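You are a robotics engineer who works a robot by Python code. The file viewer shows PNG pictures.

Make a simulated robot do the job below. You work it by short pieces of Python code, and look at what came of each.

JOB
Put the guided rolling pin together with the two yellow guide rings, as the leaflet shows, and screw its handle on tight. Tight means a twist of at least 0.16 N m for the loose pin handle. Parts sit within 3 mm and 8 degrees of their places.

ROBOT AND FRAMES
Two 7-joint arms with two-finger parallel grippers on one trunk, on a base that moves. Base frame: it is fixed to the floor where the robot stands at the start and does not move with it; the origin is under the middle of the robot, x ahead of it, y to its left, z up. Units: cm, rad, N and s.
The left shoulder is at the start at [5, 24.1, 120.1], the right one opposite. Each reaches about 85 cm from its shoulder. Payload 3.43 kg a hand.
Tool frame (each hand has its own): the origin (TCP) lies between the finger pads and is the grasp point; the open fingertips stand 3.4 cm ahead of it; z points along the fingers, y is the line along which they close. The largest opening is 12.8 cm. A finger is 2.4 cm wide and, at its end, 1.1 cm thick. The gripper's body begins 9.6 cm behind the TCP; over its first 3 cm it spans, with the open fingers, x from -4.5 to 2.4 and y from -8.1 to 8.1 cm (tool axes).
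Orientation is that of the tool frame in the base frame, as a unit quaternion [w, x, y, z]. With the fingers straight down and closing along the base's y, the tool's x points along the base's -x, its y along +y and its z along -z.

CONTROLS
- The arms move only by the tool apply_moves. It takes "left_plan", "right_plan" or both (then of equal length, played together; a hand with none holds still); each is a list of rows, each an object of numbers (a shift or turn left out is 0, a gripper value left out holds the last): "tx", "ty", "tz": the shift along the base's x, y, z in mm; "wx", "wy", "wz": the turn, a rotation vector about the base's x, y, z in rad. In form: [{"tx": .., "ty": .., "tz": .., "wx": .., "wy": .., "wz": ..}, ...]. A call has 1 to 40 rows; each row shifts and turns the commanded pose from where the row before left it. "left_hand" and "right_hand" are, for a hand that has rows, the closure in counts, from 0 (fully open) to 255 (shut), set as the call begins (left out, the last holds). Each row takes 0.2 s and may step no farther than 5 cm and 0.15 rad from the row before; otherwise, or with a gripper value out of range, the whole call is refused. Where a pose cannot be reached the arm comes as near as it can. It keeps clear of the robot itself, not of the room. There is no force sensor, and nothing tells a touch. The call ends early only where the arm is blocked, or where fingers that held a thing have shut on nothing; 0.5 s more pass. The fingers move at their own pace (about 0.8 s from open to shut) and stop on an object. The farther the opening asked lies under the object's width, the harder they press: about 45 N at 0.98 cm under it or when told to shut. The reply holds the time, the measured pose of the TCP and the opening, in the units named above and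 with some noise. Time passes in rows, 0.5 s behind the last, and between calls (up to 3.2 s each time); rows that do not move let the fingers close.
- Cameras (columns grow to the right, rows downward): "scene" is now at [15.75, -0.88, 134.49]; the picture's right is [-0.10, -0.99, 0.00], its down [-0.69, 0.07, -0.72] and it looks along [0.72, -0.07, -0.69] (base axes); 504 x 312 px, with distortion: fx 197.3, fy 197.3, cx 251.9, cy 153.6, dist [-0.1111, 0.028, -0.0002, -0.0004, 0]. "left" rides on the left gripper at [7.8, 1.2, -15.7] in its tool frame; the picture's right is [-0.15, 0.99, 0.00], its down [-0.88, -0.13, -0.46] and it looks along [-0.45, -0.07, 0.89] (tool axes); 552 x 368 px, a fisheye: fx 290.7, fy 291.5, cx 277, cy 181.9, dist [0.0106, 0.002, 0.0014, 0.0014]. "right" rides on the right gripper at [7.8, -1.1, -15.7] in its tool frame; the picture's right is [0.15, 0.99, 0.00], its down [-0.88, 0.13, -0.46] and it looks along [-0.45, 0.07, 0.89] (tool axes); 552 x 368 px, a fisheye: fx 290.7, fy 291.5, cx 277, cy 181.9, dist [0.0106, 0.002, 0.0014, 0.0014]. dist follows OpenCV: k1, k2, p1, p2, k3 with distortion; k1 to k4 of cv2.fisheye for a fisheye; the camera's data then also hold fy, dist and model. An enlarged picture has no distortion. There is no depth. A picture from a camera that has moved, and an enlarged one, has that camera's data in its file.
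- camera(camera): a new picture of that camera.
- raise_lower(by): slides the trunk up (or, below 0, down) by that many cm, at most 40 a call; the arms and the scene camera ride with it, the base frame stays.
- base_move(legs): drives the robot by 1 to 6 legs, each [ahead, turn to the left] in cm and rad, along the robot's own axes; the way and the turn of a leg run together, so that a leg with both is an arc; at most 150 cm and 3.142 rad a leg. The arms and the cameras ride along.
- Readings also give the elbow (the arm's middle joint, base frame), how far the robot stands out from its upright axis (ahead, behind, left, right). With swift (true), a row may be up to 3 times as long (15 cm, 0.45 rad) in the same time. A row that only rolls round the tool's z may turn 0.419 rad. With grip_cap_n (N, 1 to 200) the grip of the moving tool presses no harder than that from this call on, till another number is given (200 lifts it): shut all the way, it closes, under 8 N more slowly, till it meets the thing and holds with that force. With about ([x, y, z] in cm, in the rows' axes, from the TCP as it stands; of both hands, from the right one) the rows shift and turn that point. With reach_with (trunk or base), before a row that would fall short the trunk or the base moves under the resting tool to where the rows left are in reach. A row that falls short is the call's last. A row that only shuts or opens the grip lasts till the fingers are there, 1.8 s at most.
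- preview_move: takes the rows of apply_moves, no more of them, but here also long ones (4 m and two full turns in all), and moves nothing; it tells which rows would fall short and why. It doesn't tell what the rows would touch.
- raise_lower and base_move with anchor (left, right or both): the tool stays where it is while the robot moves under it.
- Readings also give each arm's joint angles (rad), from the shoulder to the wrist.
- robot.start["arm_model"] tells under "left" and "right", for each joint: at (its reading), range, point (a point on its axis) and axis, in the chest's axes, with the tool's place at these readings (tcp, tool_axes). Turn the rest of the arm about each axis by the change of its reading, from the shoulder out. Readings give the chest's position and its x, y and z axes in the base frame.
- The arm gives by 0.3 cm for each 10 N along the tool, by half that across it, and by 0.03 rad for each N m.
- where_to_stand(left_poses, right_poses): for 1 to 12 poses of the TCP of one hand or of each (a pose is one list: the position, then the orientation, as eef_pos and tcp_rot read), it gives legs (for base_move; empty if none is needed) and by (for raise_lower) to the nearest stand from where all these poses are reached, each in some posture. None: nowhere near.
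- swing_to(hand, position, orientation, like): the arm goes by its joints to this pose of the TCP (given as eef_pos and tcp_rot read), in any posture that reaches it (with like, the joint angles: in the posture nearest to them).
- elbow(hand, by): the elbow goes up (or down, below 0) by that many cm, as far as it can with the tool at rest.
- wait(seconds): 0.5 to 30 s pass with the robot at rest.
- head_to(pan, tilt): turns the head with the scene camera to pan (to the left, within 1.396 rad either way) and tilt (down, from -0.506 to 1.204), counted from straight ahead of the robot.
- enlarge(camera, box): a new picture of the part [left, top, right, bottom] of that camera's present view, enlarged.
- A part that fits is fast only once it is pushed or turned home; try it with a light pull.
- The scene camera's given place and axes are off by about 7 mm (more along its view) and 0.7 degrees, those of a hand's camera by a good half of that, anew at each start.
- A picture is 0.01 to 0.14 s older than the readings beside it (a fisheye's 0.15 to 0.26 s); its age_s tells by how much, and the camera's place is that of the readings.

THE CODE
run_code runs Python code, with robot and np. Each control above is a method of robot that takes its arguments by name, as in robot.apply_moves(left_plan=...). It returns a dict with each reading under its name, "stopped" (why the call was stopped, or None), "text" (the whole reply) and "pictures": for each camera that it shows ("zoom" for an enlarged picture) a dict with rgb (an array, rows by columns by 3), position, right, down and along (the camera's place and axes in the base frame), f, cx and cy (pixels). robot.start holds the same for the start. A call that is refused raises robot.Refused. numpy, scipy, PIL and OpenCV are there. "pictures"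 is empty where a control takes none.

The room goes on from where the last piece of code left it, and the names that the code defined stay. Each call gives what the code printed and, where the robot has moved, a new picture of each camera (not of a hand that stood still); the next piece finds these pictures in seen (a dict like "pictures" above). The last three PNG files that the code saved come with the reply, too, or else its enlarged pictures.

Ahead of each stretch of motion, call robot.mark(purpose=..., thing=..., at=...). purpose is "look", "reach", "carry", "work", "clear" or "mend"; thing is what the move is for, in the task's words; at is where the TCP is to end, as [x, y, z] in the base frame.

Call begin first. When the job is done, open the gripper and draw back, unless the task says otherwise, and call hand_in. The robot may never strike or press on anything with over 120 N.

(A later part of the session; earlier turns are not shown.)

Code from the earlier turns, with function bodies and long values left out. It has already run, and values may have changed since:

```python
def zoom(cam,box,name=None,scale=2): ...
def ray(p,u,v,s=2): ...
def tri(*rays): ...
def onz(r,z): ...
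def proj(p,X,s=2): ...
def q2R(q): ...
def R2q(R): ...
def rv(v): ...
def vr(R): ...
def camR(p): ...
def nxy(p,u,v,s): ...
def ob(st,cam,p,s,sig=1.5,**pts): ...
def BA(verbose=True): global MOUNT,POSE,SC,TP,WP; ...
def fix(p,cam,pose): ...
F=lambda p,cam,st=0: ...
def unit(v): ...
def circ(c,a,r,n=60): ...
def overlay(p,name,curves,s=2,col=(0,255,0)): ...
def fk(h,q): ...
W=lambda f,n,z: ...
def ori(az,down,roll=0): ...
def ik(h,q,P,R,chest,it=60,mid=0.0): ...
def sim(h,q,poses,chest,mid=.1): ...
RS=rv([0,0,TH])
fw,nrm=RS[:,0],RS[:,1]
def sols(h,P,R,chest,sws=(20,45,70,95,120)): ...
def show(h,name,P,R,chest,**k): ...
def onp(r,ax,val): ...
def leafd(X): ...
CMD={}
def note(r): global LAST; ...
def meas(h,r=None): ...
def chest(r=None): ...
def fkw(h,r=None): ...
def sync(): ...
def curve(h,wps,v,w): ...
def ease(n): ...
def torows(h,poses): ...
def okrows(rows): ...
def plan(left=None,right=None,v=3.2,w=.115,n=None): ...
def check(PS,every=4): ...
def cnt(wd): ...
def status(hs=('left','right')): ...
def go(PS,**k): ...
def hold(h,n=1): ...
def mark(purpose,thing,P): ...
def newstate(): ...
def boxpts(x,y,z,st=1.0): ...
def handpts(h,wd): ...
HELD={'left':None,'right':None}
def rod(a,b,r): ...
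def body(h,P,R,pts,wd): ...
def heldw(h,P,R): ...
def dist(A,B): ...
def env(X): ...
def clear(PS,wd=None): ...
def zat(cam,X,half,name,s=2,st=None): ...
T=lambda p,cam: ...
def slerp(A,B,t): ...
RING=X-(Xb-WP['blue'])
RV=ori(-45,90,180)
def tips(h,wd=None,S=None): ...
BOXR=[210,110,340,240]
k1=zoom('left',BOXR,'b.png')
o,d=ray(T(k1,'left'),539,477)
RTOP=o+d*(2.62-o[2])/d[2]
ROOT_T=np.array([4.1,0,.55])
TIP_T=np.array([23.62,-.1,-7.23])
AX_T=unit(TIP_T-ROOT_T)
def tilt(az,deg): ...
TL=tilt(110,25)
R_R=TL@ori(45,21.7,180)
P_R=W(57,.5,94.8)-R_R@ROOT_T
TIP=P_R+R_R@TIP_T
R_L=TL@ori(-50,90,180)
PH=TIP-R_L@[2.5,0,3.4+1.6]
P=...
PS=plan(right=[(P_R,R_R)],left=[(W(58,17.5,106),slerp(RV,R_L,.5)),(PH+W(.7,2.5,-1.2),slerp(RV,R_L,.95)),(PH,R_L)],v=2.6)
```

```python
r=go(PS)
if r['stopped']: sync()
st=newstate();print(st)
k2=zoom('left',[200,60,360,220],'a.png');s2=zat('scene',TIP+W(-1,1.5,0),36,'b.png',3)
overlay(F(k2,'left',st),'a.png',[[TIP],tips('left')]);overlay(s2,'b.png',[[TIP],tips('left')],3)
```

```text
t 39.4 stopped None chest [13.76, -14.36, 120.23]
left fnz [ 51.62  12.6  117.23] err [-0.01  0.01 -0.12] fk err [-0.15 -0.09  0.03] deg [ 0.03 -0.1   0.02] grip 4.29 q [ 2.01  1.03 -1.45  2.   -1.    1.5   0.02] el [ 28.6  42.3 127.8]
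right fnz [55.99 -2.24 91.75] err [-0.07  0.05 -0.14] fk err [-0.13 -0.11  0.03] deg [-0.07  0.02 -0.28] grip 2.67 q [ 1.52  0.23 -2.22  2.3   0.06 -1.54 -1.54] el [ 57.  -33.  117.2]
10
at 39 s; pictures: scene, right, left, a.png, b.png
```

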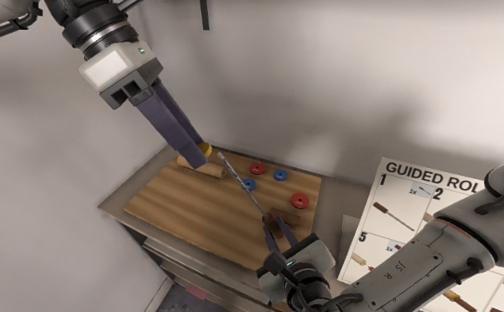

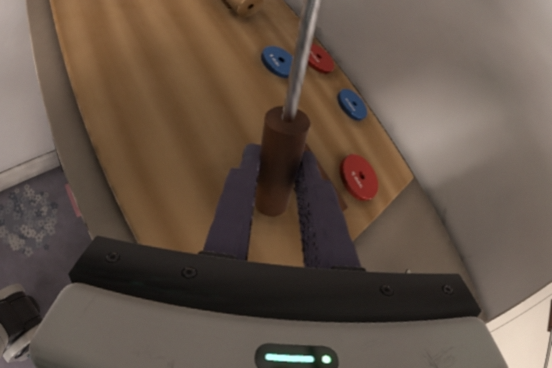

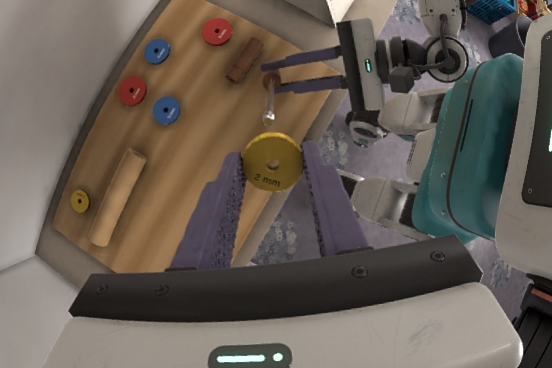

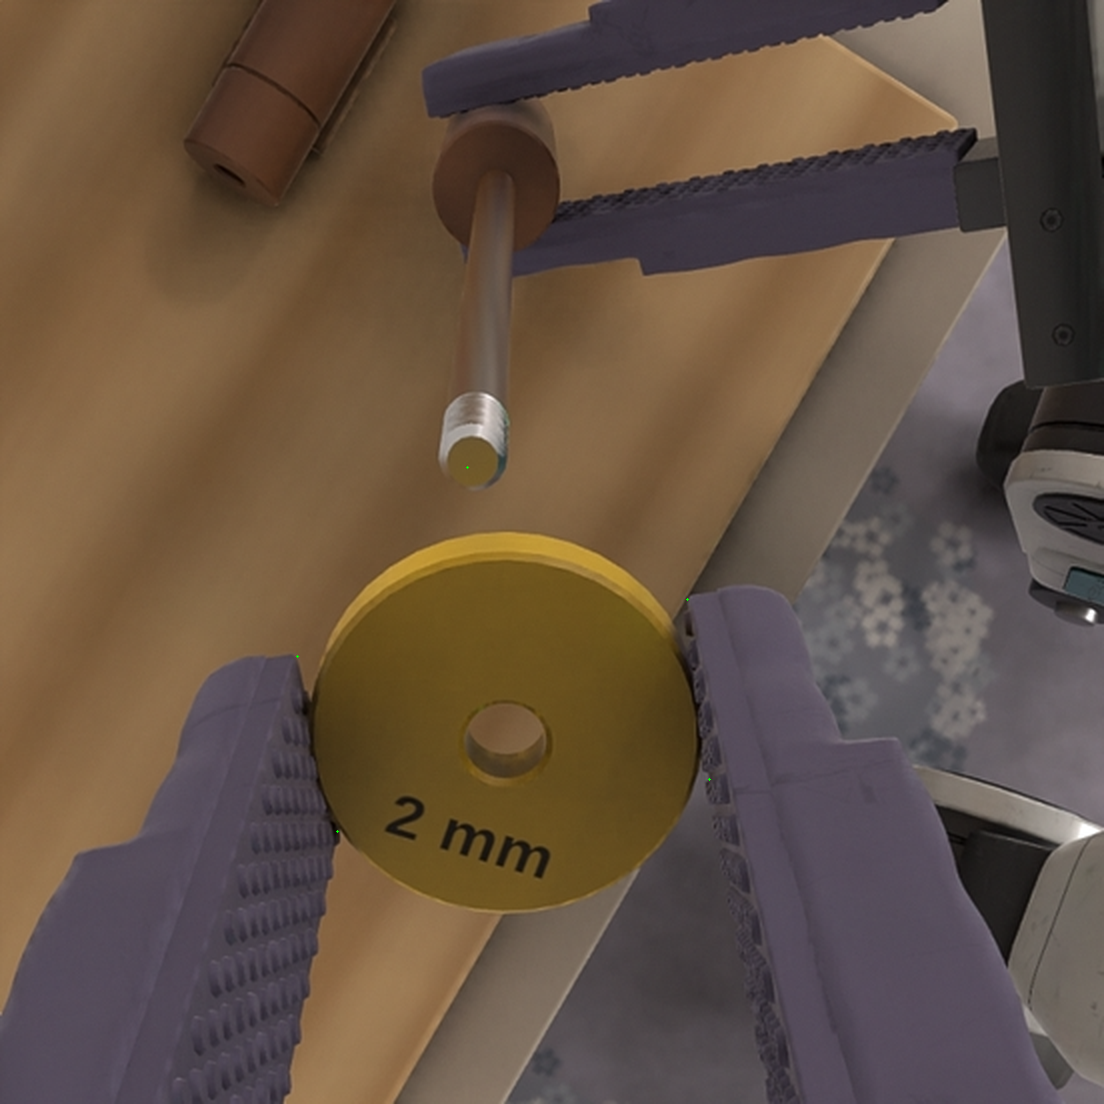

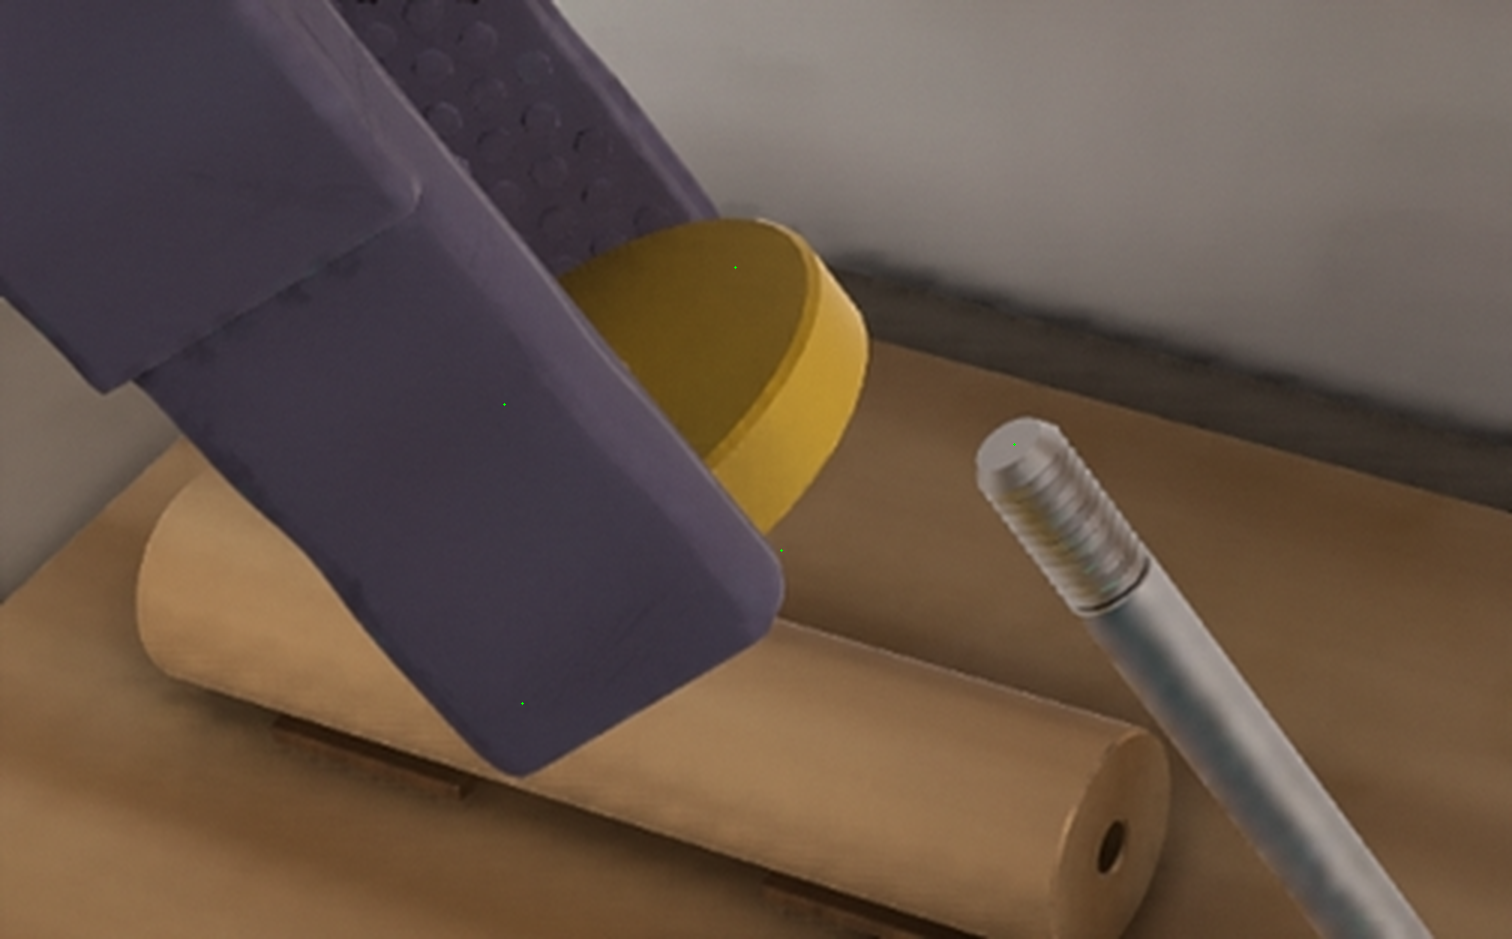

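```python
Pl,Rl=POSE[st]['left'];a=F(k2,'left',st)
X,e=tri(ray(a,472,461),ray(s2,1012,446,3));tipL=Rl.T@(X-Pl);print(tipL,e)
o,d=ray(T(k2,'left'),496,185);rootL=o+d*(tipL[2]+21.05-o[2])/d[2];print(rootL)
o,d=ray(T(k2,'left'),507,743);RTOP=o+d*(2.62-o[2])/d[2];print(RTOP)
axL=unit(rootL-tipL);print(np.degrees(axL[:2]))
overlay(s2,'c.png',[circ(Pl+Rl@(RTOP+[0,0,dz]),Rl[:,2],2.2) for dz in(.06,.74)],3)
P=CMD['left'][0]+Rl@(tipL-(RTOP+[0,0,.8+.3]))
mark('carry','first yellow guide ring onto the axle',P)
go(plan(left=[(CMD['left'][0]+Rl@[1.8,0,.6],None),(P,None)],v=1.2))
st=newstate();k3=zoom('left',[245,135,301,191],'a.png');s3=zat('scene',TIP,30,'b.png',2)
overlay(T(k3,'left'),'a.png',[circ(RTOP+[0,0,1.1],[0,0,1],.29,24),circ(RTOP,[0,0,1],.51,24)])
```

```text
[2.56 0.   4.93] [0.04 0.04]
[ 2.81 -0.01 25.98]
[0.04 0.02 2.62]
[ 0.67 -0.02]
t 40.6 stopped None chest [13.77, -14.34, 120.23]
left fnz [ 53.41  10.47 117.24] err [ 0.04  0.07 -0.01] fk err [-0.01 -0.06  0.05] deg [-0.1  -0.05  0.1 ] grip 4.29 q [ 2.    0.94 -1.46  1.95 -1.03  1.47  0.05] el [ 31.3  41.2 128.3]
at 41 s; pictures: scene, left, c.png, b.png, a.png
```

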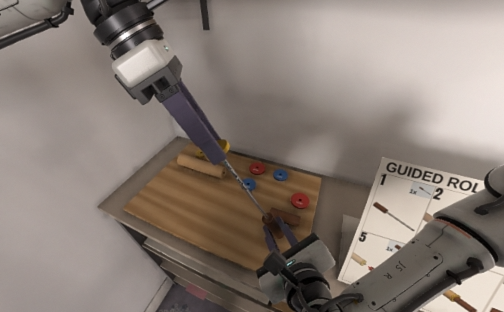

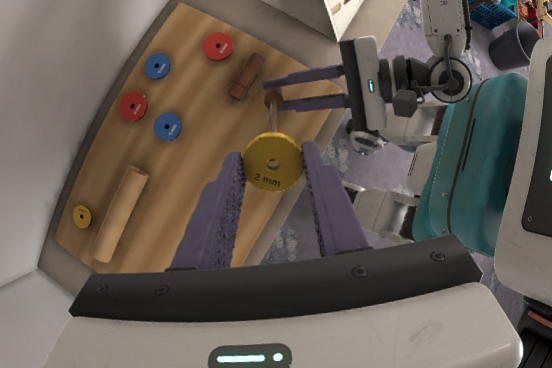

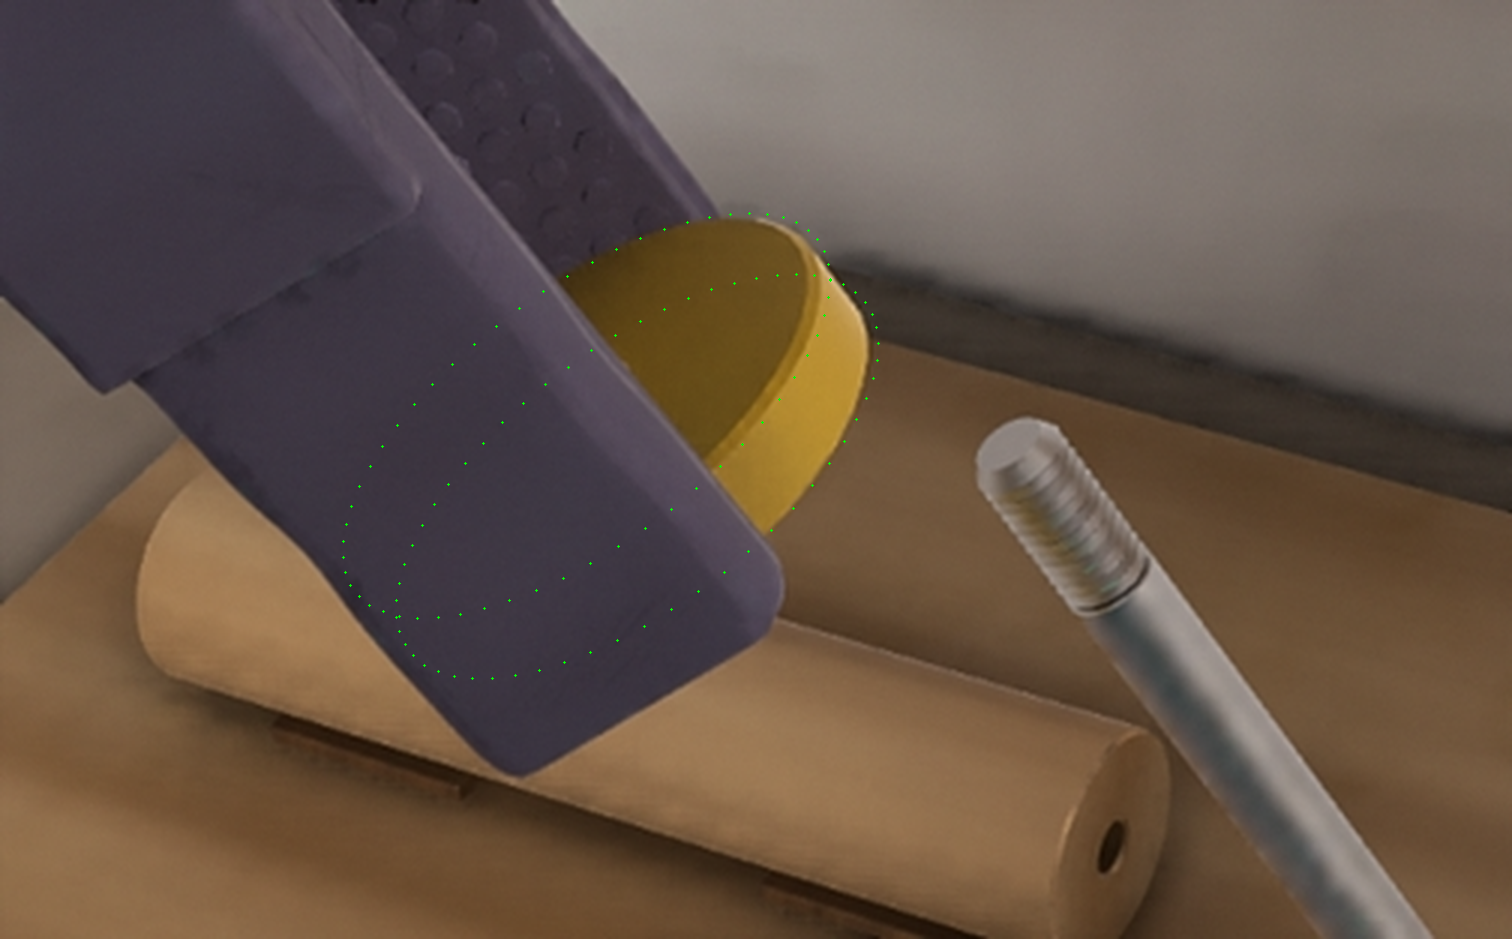

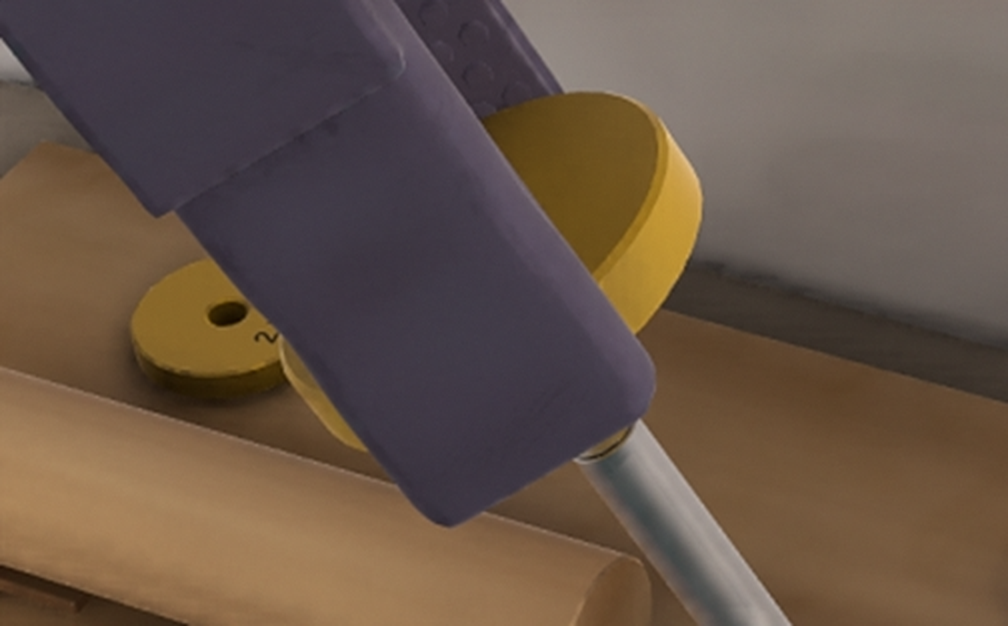

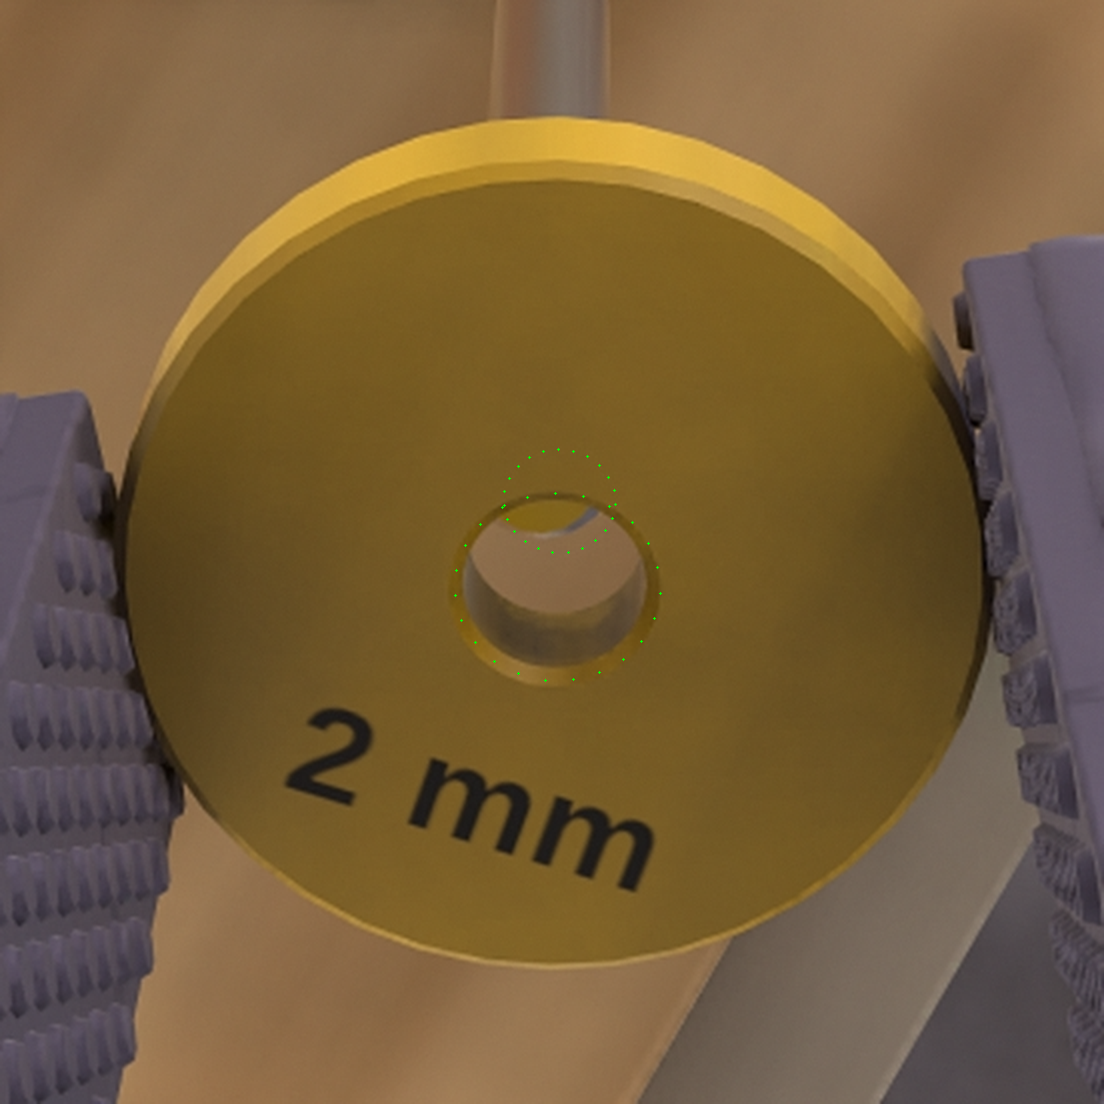

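```python
def atz(p,u,v,z,s=2): o,d=ray(T(p,'left'),u,v,s);return o+d*(z-o[2])/d[2]
dl=atz(k3,538,481,3.72)-atz(k3,554,589,2.62);dl[2]=0;print(dl)
P0=CMD['left'][0]+Rl@dl;D=Rl@axL;R=CMD['left'][1]
mark('work','first yellow guide ring down the axle',P0+11.8*D)
go({'left':[(P0+t*D,R) for t in(0,.15,.45,.9,1.5,2.1)]})
k4=zoom('left',[235,125,311,201],'a.png');s3=zat('scene',TIP,30,'b.png',2)
```

```text
[ 0.13 -0.07  0.  ]
t 42.0 stopped None chest [13.77, -14.34, 120.23]
left fnz [ 53.91   9.63 115.42] err [0.07 0.12 0.02] fk err [-0.1   0.01  0.09] deg [-0.13 -0.19 -0.03] grip 4.29 q [ 1.96  0.93 -1.48  1.98 -1.06  1.42  0.07] el [ 31.7  40.9 127.9]
at 42 s; pictures: scene, left, a.png, b.png
```

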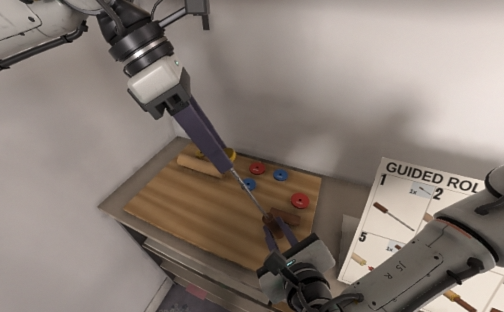

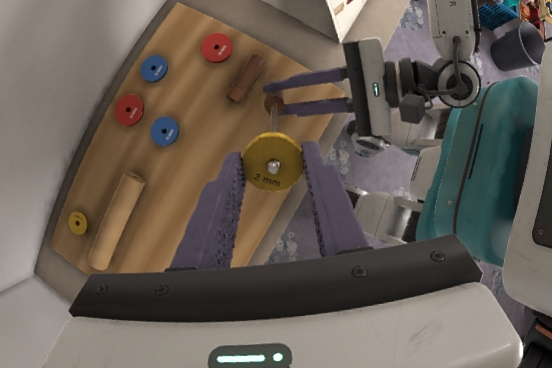

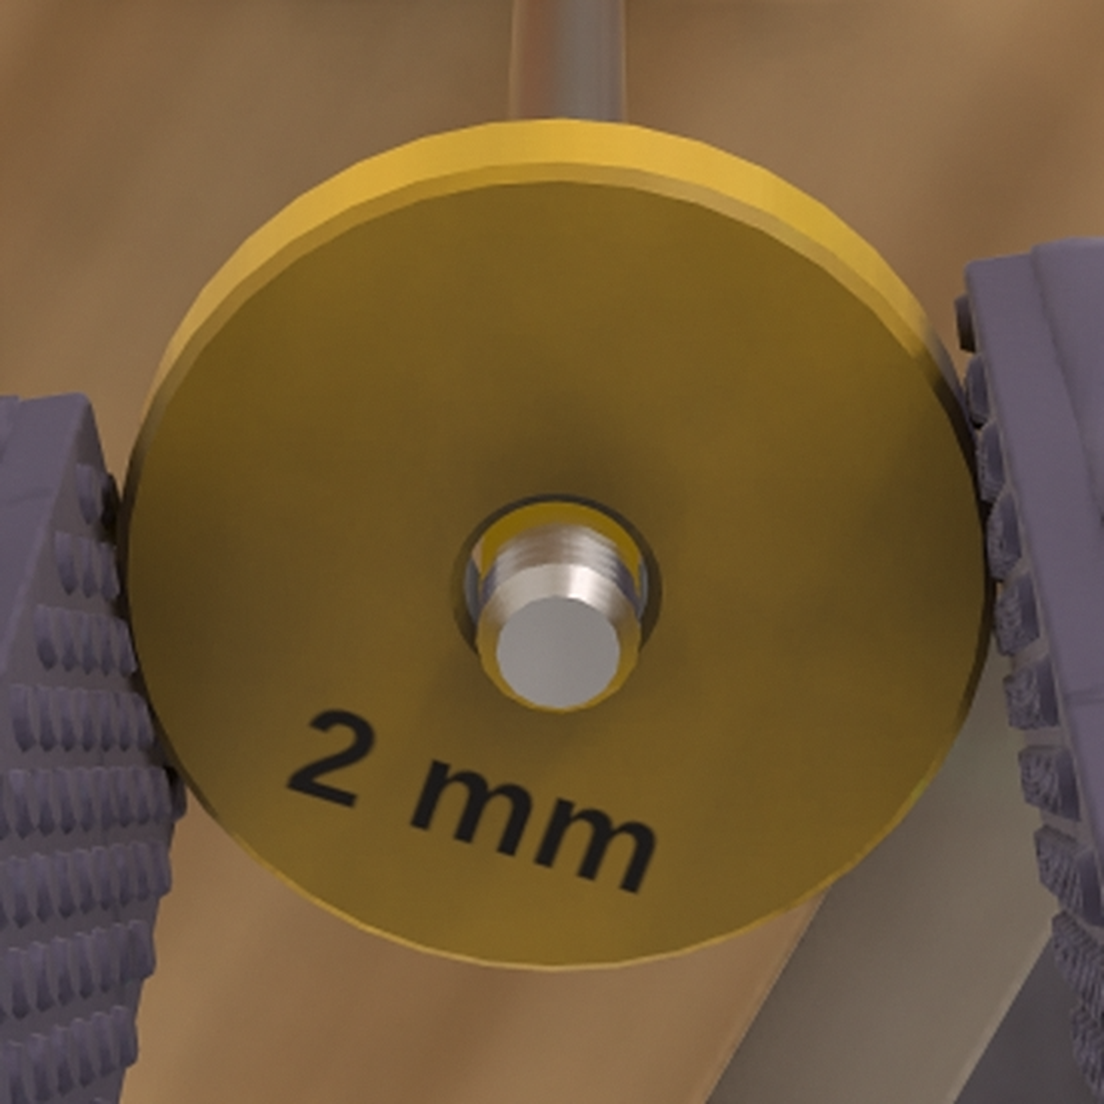

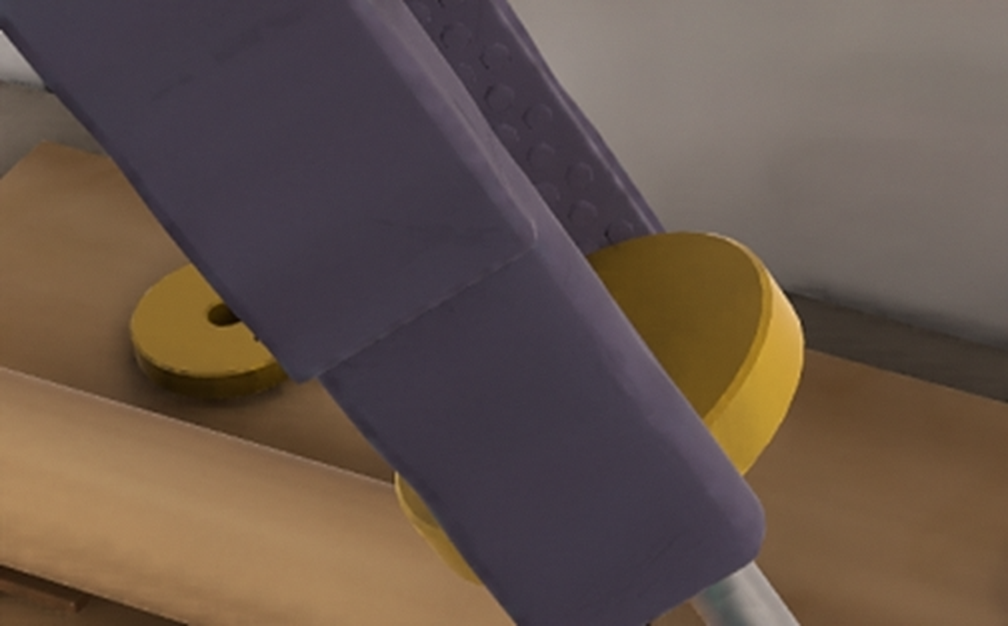

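```python
PS=plan(left=[(P0+11.9*D,None)],v=1.5);check(PS,10);clear(PS)
r=go(PS)
k4=zoom('left',[200,90,350,290],'a.png')
if not r['stopped']:
    mark('clear','first yellow guide ring',CMD['left'][0])
    go(hold('left'),left_hand=cnt(6.6));HELD['left']=None
k5=zoom('right',[220,40,360,180],'b.png');s3=zat('scene',P_R+R_R@ROOT_T,40,'c.png')
```

```text
every row is in reach
l 8 [ 1.81  0.85 -1.59  2.05 -1.27  1.21  0.15] e0.000 tcp [ 55.3   5.5 106.6] el [ 35.  40. 125.] wr [ 52.  15. 128.] cam [ 57.   5. 125.]
{'l_wall': (6.2, 0), 'l_shelf': (5.5, 0), 'r_leaf': (7.8, 0), 'r_table': (3.2, 0), 'rheld_table': (1.9, 8), 'arms': (8.0, 8), 'rheld_larm': (1.2, 8), 'held_held': (0.7, 7)}
t 44.3 stopped None chest [13.76, -14.34, 120.22]
left fnz [ 55.24   5.65 106.51] err [-0.1   0.11 -0.06] fk err [-0.18  0.02  0.1 ] deg [ 0.17 -0.03  0.02] grip 4.29 q [ 1.82  0.85 -1.6   2.05 -1.26  1.21  0.15] el [ 34.9  39.8 125.4]
t 45.0 stopped None chest [13.77, -14.34, 120.22]
left fnz [ 55.28   5.44 106.5 ] err [-0.07 -0.1  -0.07] fk err [-0.08 -0.08  0.12] deg [ 0.17 -0.03  0.02] grip 6.62 q [ 1.82  0.84 -1.6   2.05 -1.26  1.21  0.15] el [ 35.1  39.4 125.7]
at 45 s; pictures: scene, left, a.png, b.png, c.png
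```

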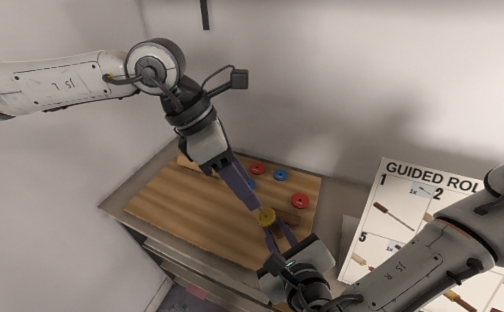

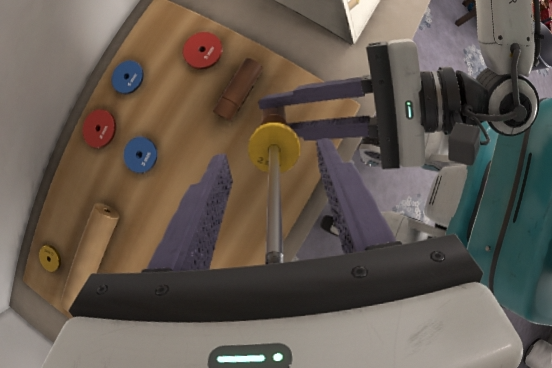

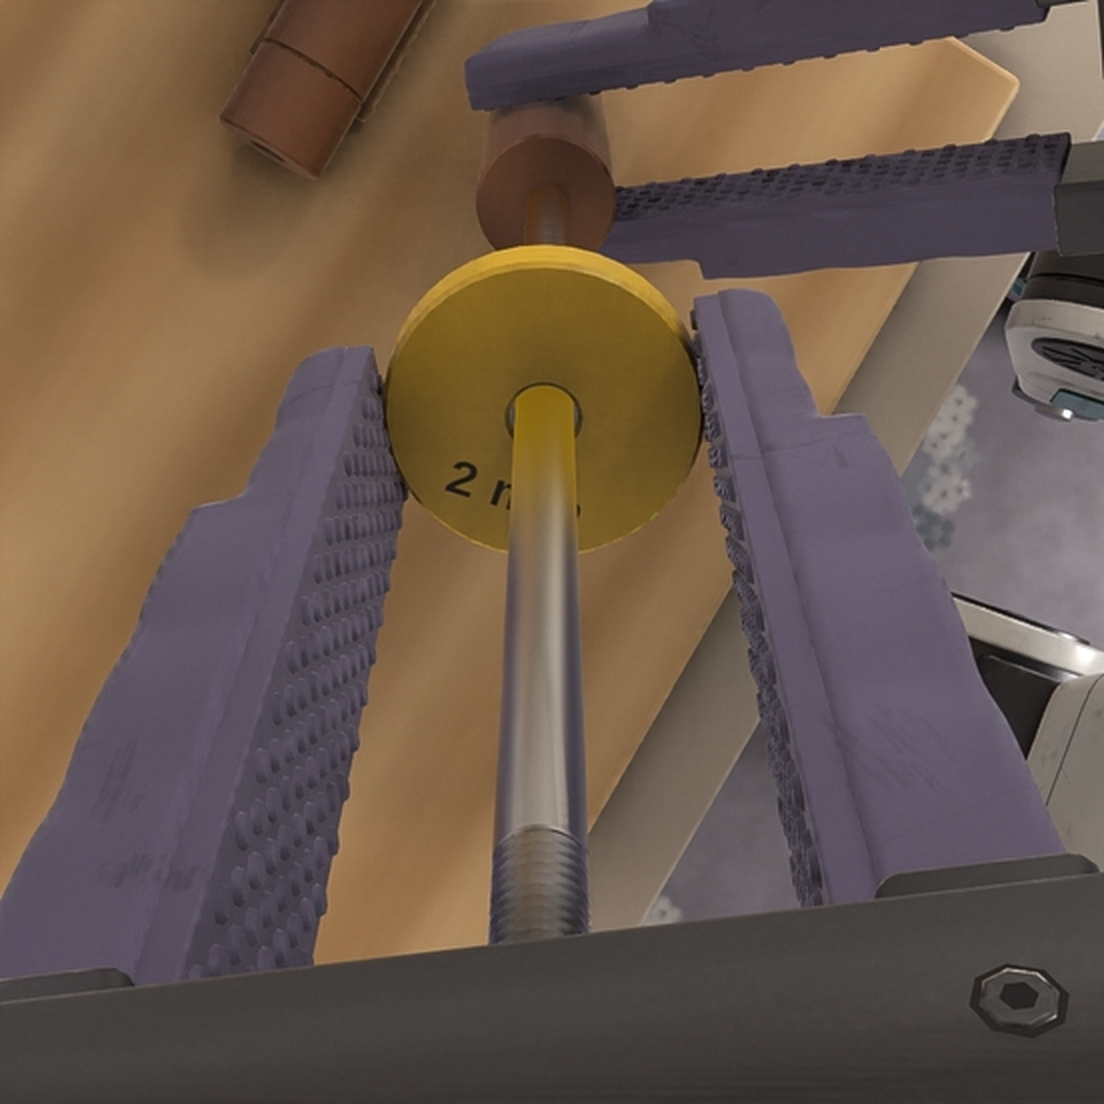

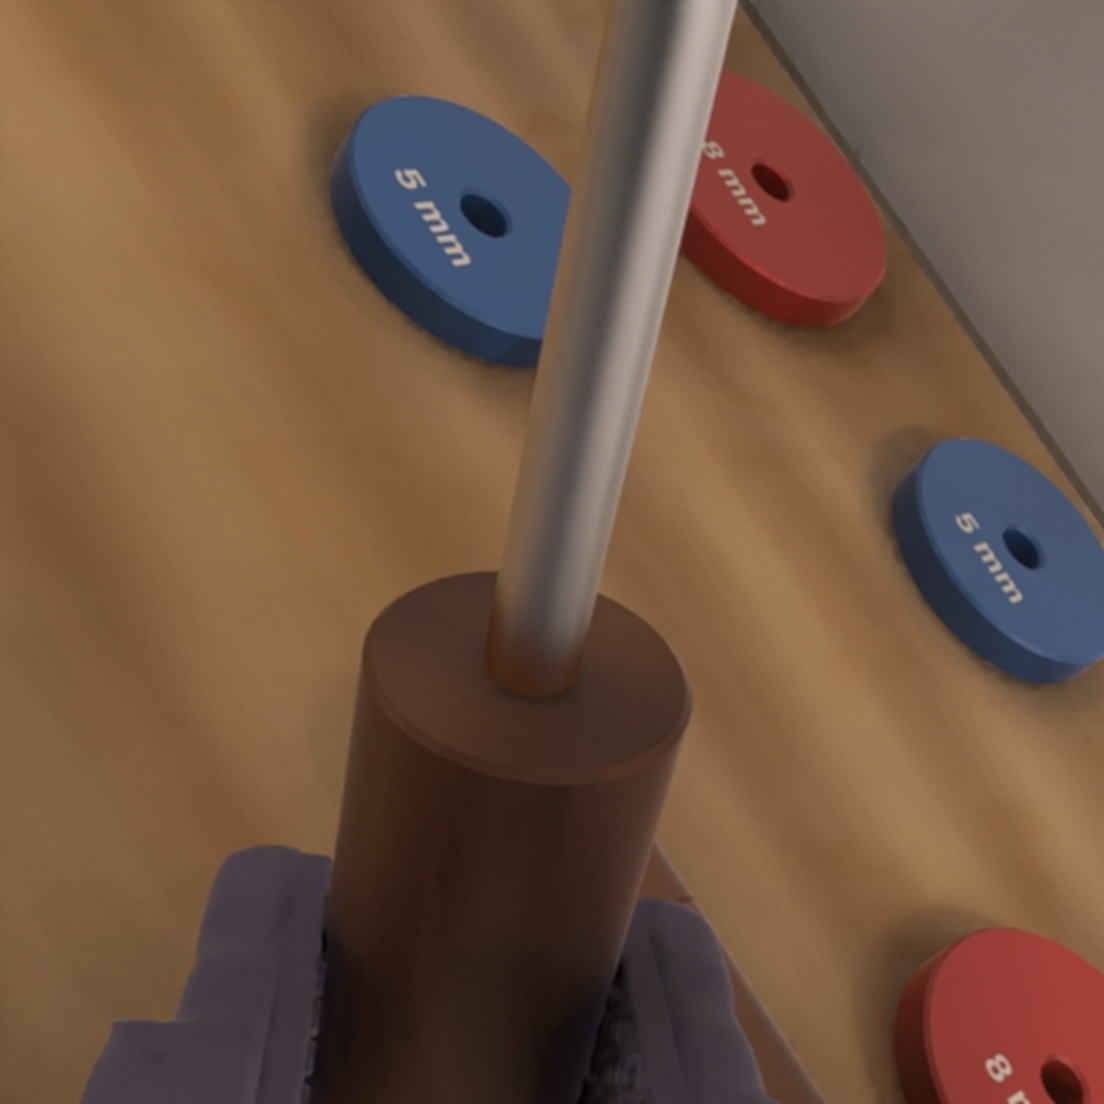

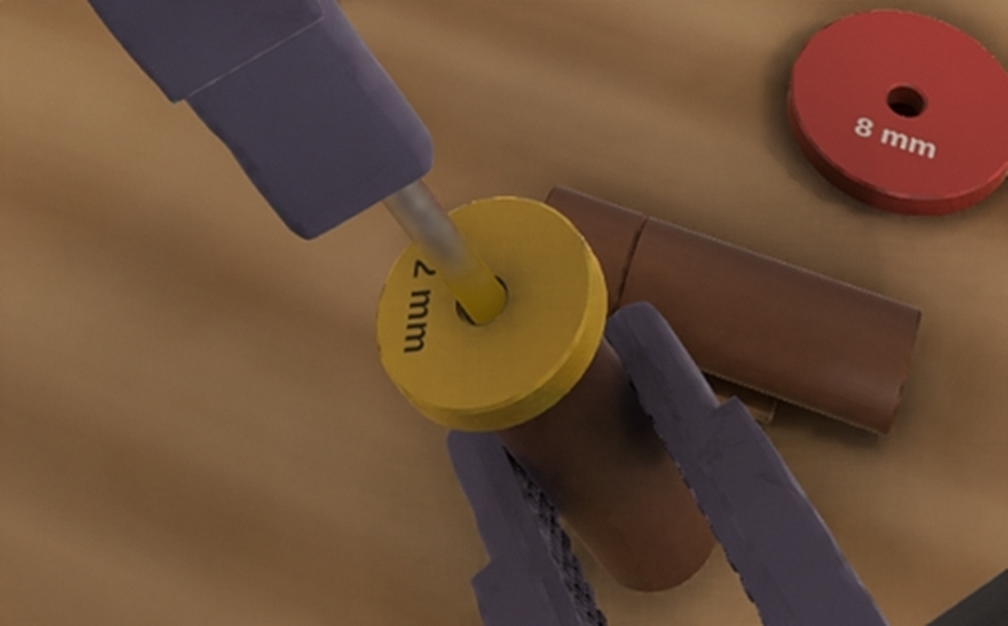

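```python
k5=zoom('right',[220,40,360,180],'b.png')
ZB=85.36
R_R=ori(45,21.7,180);a=R_R@AX_T;R_R=rv(np.cross(a,[0,0,1]))@R_R;P_R=W(57,2.5,94.9)-R_R@ROOT_T;TIP=P_R+R_R@TIP_T;print(RS.T@TIP)
RB=ori(-90,90);PB=W(71.7,32,87.35+2.15)
Pl,Rl=CMD['left']
PS=plan(left=[(Pl+Rl@[-6,0,-1],slerp(Rl,RB,.06)),(W(61,24,102),slerp(Rl,RB,.55)),(PB+[0,0,5.5],RB)],right=[(P_R,R_R)],w=.135)
check(PS,3);clear(PS)
for (P,R),(Pl,Rl) in list(zip(PS['right'],PS['left']))[:6]: print(Rl.T@(P+R@TIP_T-Pl))
```

```text
[ 57.     2.5  115.91]
every row is in reach
l 2 [ 1.83  1.03 -1.62  2.2  -1.29  1.21  0.24] e0.000 tcp [ 51.7   9.4 105.3] el [ 30.  42. 125.] wr [ 48.  18. 127.] cam [ 54.   9. 123.]
l 5 [ 1.83  1.14 -1.67  2.18 -1.34  1.24  0.41] e0.000 tcp [ 52.7  14.7 104.1] el [ 27.  44. 124.] wr [ 48.  22. 126.] cam [ 56.  15. 122.]
l 8 [ 1.84  1.13 -1.71  2.05 -1.4   1.28  0.71] e0.000 tcp [ 56.1  19.2 103.3] el [ 27.  44. 124.] wr [ 51.  25. 126.] cam [ 60.  22. 121.]
l 11 [ 1.84  1.05 -1.75  1.87 -1.44  1.32  1.02] e0.000 tcp [ 60.   23.  102.4] el [ 30.  43. 124.] wr [ 55.  26. 125.] cam [ 65.  27. 119.]
l 14 [ 1.82  0.95 -1.79  1.66 -1.45  1.35  1.26] e0.000 tcp [ 63.4  26.3 100.8] el [ 32.  41. 125.] wr [ 59.  28. 124.] cam [ 68.  32. 117.]
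l 17 [ 1.77  0.81 -1.83  1.39 -1.43  1.38  1.48] e0.000 tcp [67.1 29.2 98.5] el [ 36.  39. 124.] wr [ 65.  30. 122.] cam [ 70.  36. 115.]
l 20 [ 1.69  0.62 -1.85  1.01 -1.38  1.42  1.66] e0.000 tcp [70.7 31.5 95.7] el [ 41.  35. 123.] wr [ 70.  32. 119.] cam [ 73.  40. 112.]
l 22 [ 1.66  0.56 -1.85  0.88 -1.36  1.44  1.69] e0.000 tcp [71.7 32.  95. ] el [ 42.  34. 122.] wr [ 72.  32. 119.] cam [ 73.  40. 111.]
r 2 [ 1.51  0.24 -2.22  2.29  0.02 -1.51 -1.51] e0.000 tcp [56.  -2.  91.8] el [ 57. -34. 117.] wr [ 39. -14. 103.] cam [ 45.  -4. 106.]
r 5 [ 1.49  0.25 -2.22  2.28 -0.03 -1.49 -1.47] e0.000 tcp [55.9 -1.5 91.8] el [ 57. -34. 117.] wr [ 39. -14. 103.] cam [ 45.  -5. 106.]
r 8 [ 1.47  0.27 -2.22  2.27 -0.08 -1.46 -1.43] e0.000 tcp [55.9 -1.  91.7] el [ 57. -35. 116.] wr [ 39. -14. 103.] cam [ 45.  -5. 106.]
r 11 [ 1.44  0.29 -2.22  2.26 -0.13 -1.43 -1.38] e0.000 tcp [55.8 -0.5 91.6] el [ 57. -35. 115.] wr [ 40. -14. 102.] cam [ 45.  -5. 106.]
r 14 [ 1.42  0.3  -2.22  2.25 -0.18 -1.4  -1.33] e0.000 tcp [55.7 -0.  91.5] el [ 57. -36. 115.] wr [ 40. -14. 101.] cam [ 46.  -6. 106.]
r 17 [ 1.39  0.31 -2.21  2.23 -0.24 -1.37 -1.28] e0.000 tcp [55.6  0.5 91.4] el [ 56. -36. 114.] wr [ 40. -14. 101.] cam [ 46.  -6. 105.]
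r 20 [ 1.37  0.32 -2.21  2.22 -0.29 -1.35 -1.23] e0.000 tcp [55.6  1.  91.3] el [ 56. -36. 113.] wr [ 40. -14. 100.] cam [ 46.  -6. 105.]
r 22 [ 1.36  0.32 -2.21  2.21 -0.31 -1.34 -1.22] e0.000 tcp [55.6  1.1 91.3] el [ 56. -36. 113.] wr [ 40. -14. 100.] cam [ 46.  -6. 105.]
{'l_wall': (3.2, 6), 'l_back': (7.5, 22), 'l_shelf': (8.4, 14), 'l_table': (6.5, 22), 'r_leaf': (6.2, 21), 'r_table': (3.2, 0), 'rheld_table': (1.3, 22), 'arms': (6.9, 0), 'rheld_larm': (1.3, 0)}
[ 0.57  0.04 -7.99]
[ 2.76 -0.08 -7.7 ]
[ 5.67  0.45 -7.32]
[ 7.2   2.39 -7.12]
[ 7.86  4.86 -7.05]
[ 7.65  7.6  -7.12]
at 45 s; pictures: scene, b.png
```

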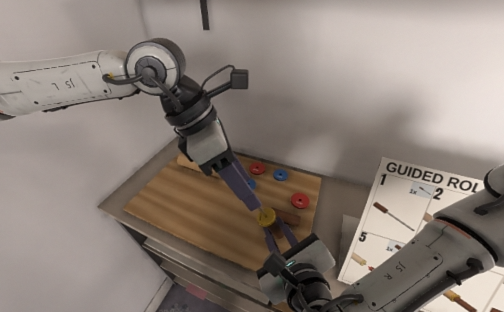

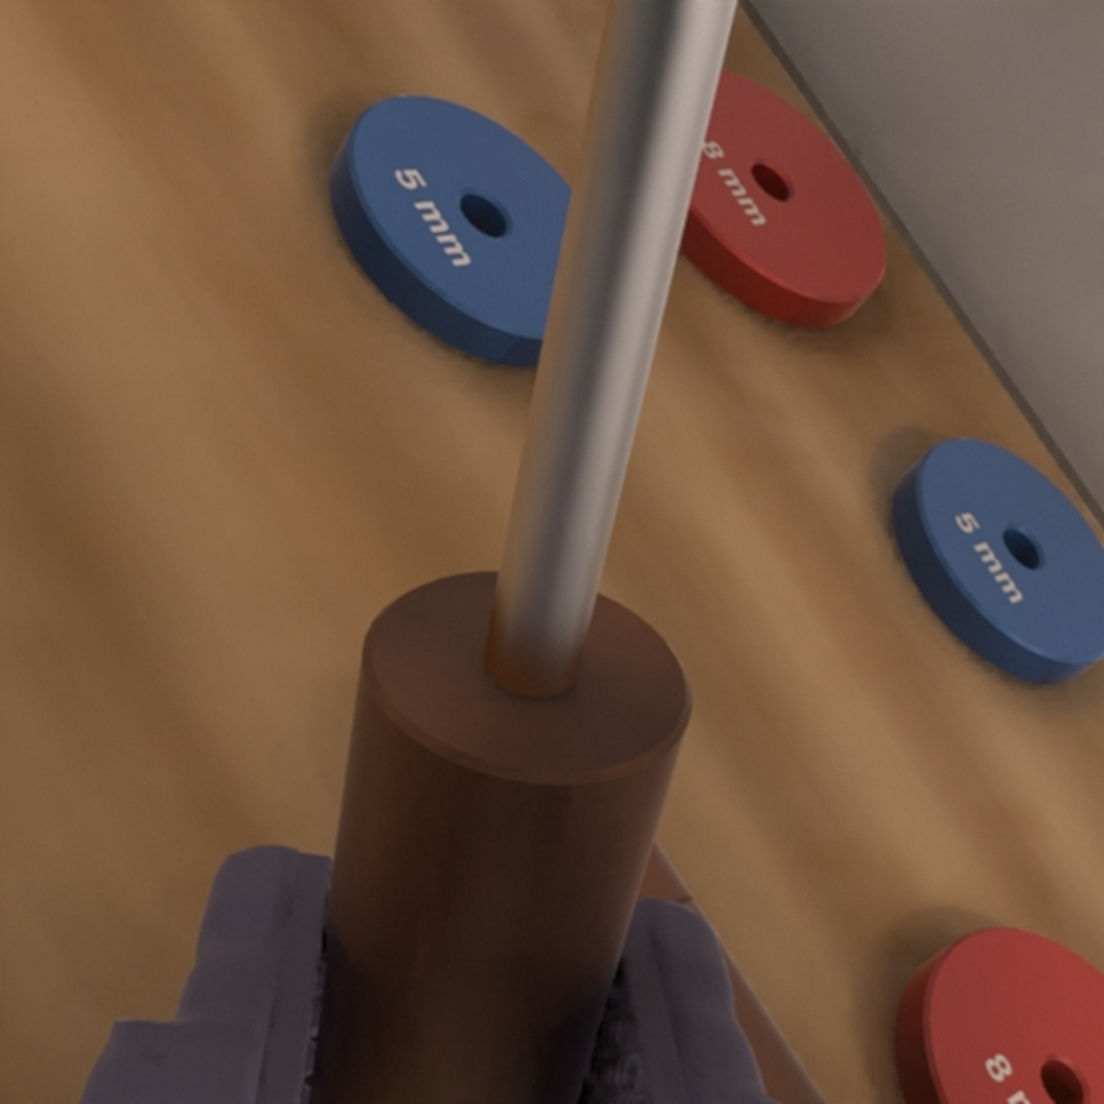

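```python
mark('reach','barrel of the rolling pin',PB)
r=go(PS)
if r['stopped']: sync()
st=newstate();print(st)
k5=zoom('right',[220,40,360,180],'b.png')
h1=zat('left',W(72,34,87),110,'a.png')
overlay(h1,'a.png',[circ(WP['bh']+d*nrm,nrm,2) for d in(0,9,18)]+[circ(WP['y1'],[0,0,1],2.2)])
overlay(T(k5,'right'),'b.png',[circ(ROOT_T+AX_T*d,AX_T,2.2) for d in(.06,.74)])
```

```text
t 50.0 stopped None chest [13.76, -14.35, 120.28]
left fnz [71.63 31.97 95.03] err [-0.07 -0.03  0.03] fk err [-0.04 -0.15  0.16] deg [-0.04  0.32  0.04] grip 6.62 q [ 1.65  0.56 -1.82  0.88 -1.38  1.46  1.69] el [ 41.9  33.7 121.6]
right fnz [55.65  1.08 91.18] err [ 0.09  0.   -0.12] fk err [-0.12  0.05 -0.01] deg [-0.13 -0.12 -0.24] grip 2.67 q [ 1.35  0.32 -2.21  2.21 -0.3  -1.35 -1.23] el [ 56.2 -36.3 112.6]
12
at 50 s; pictures: scene, right, left, a.png, b.png
```

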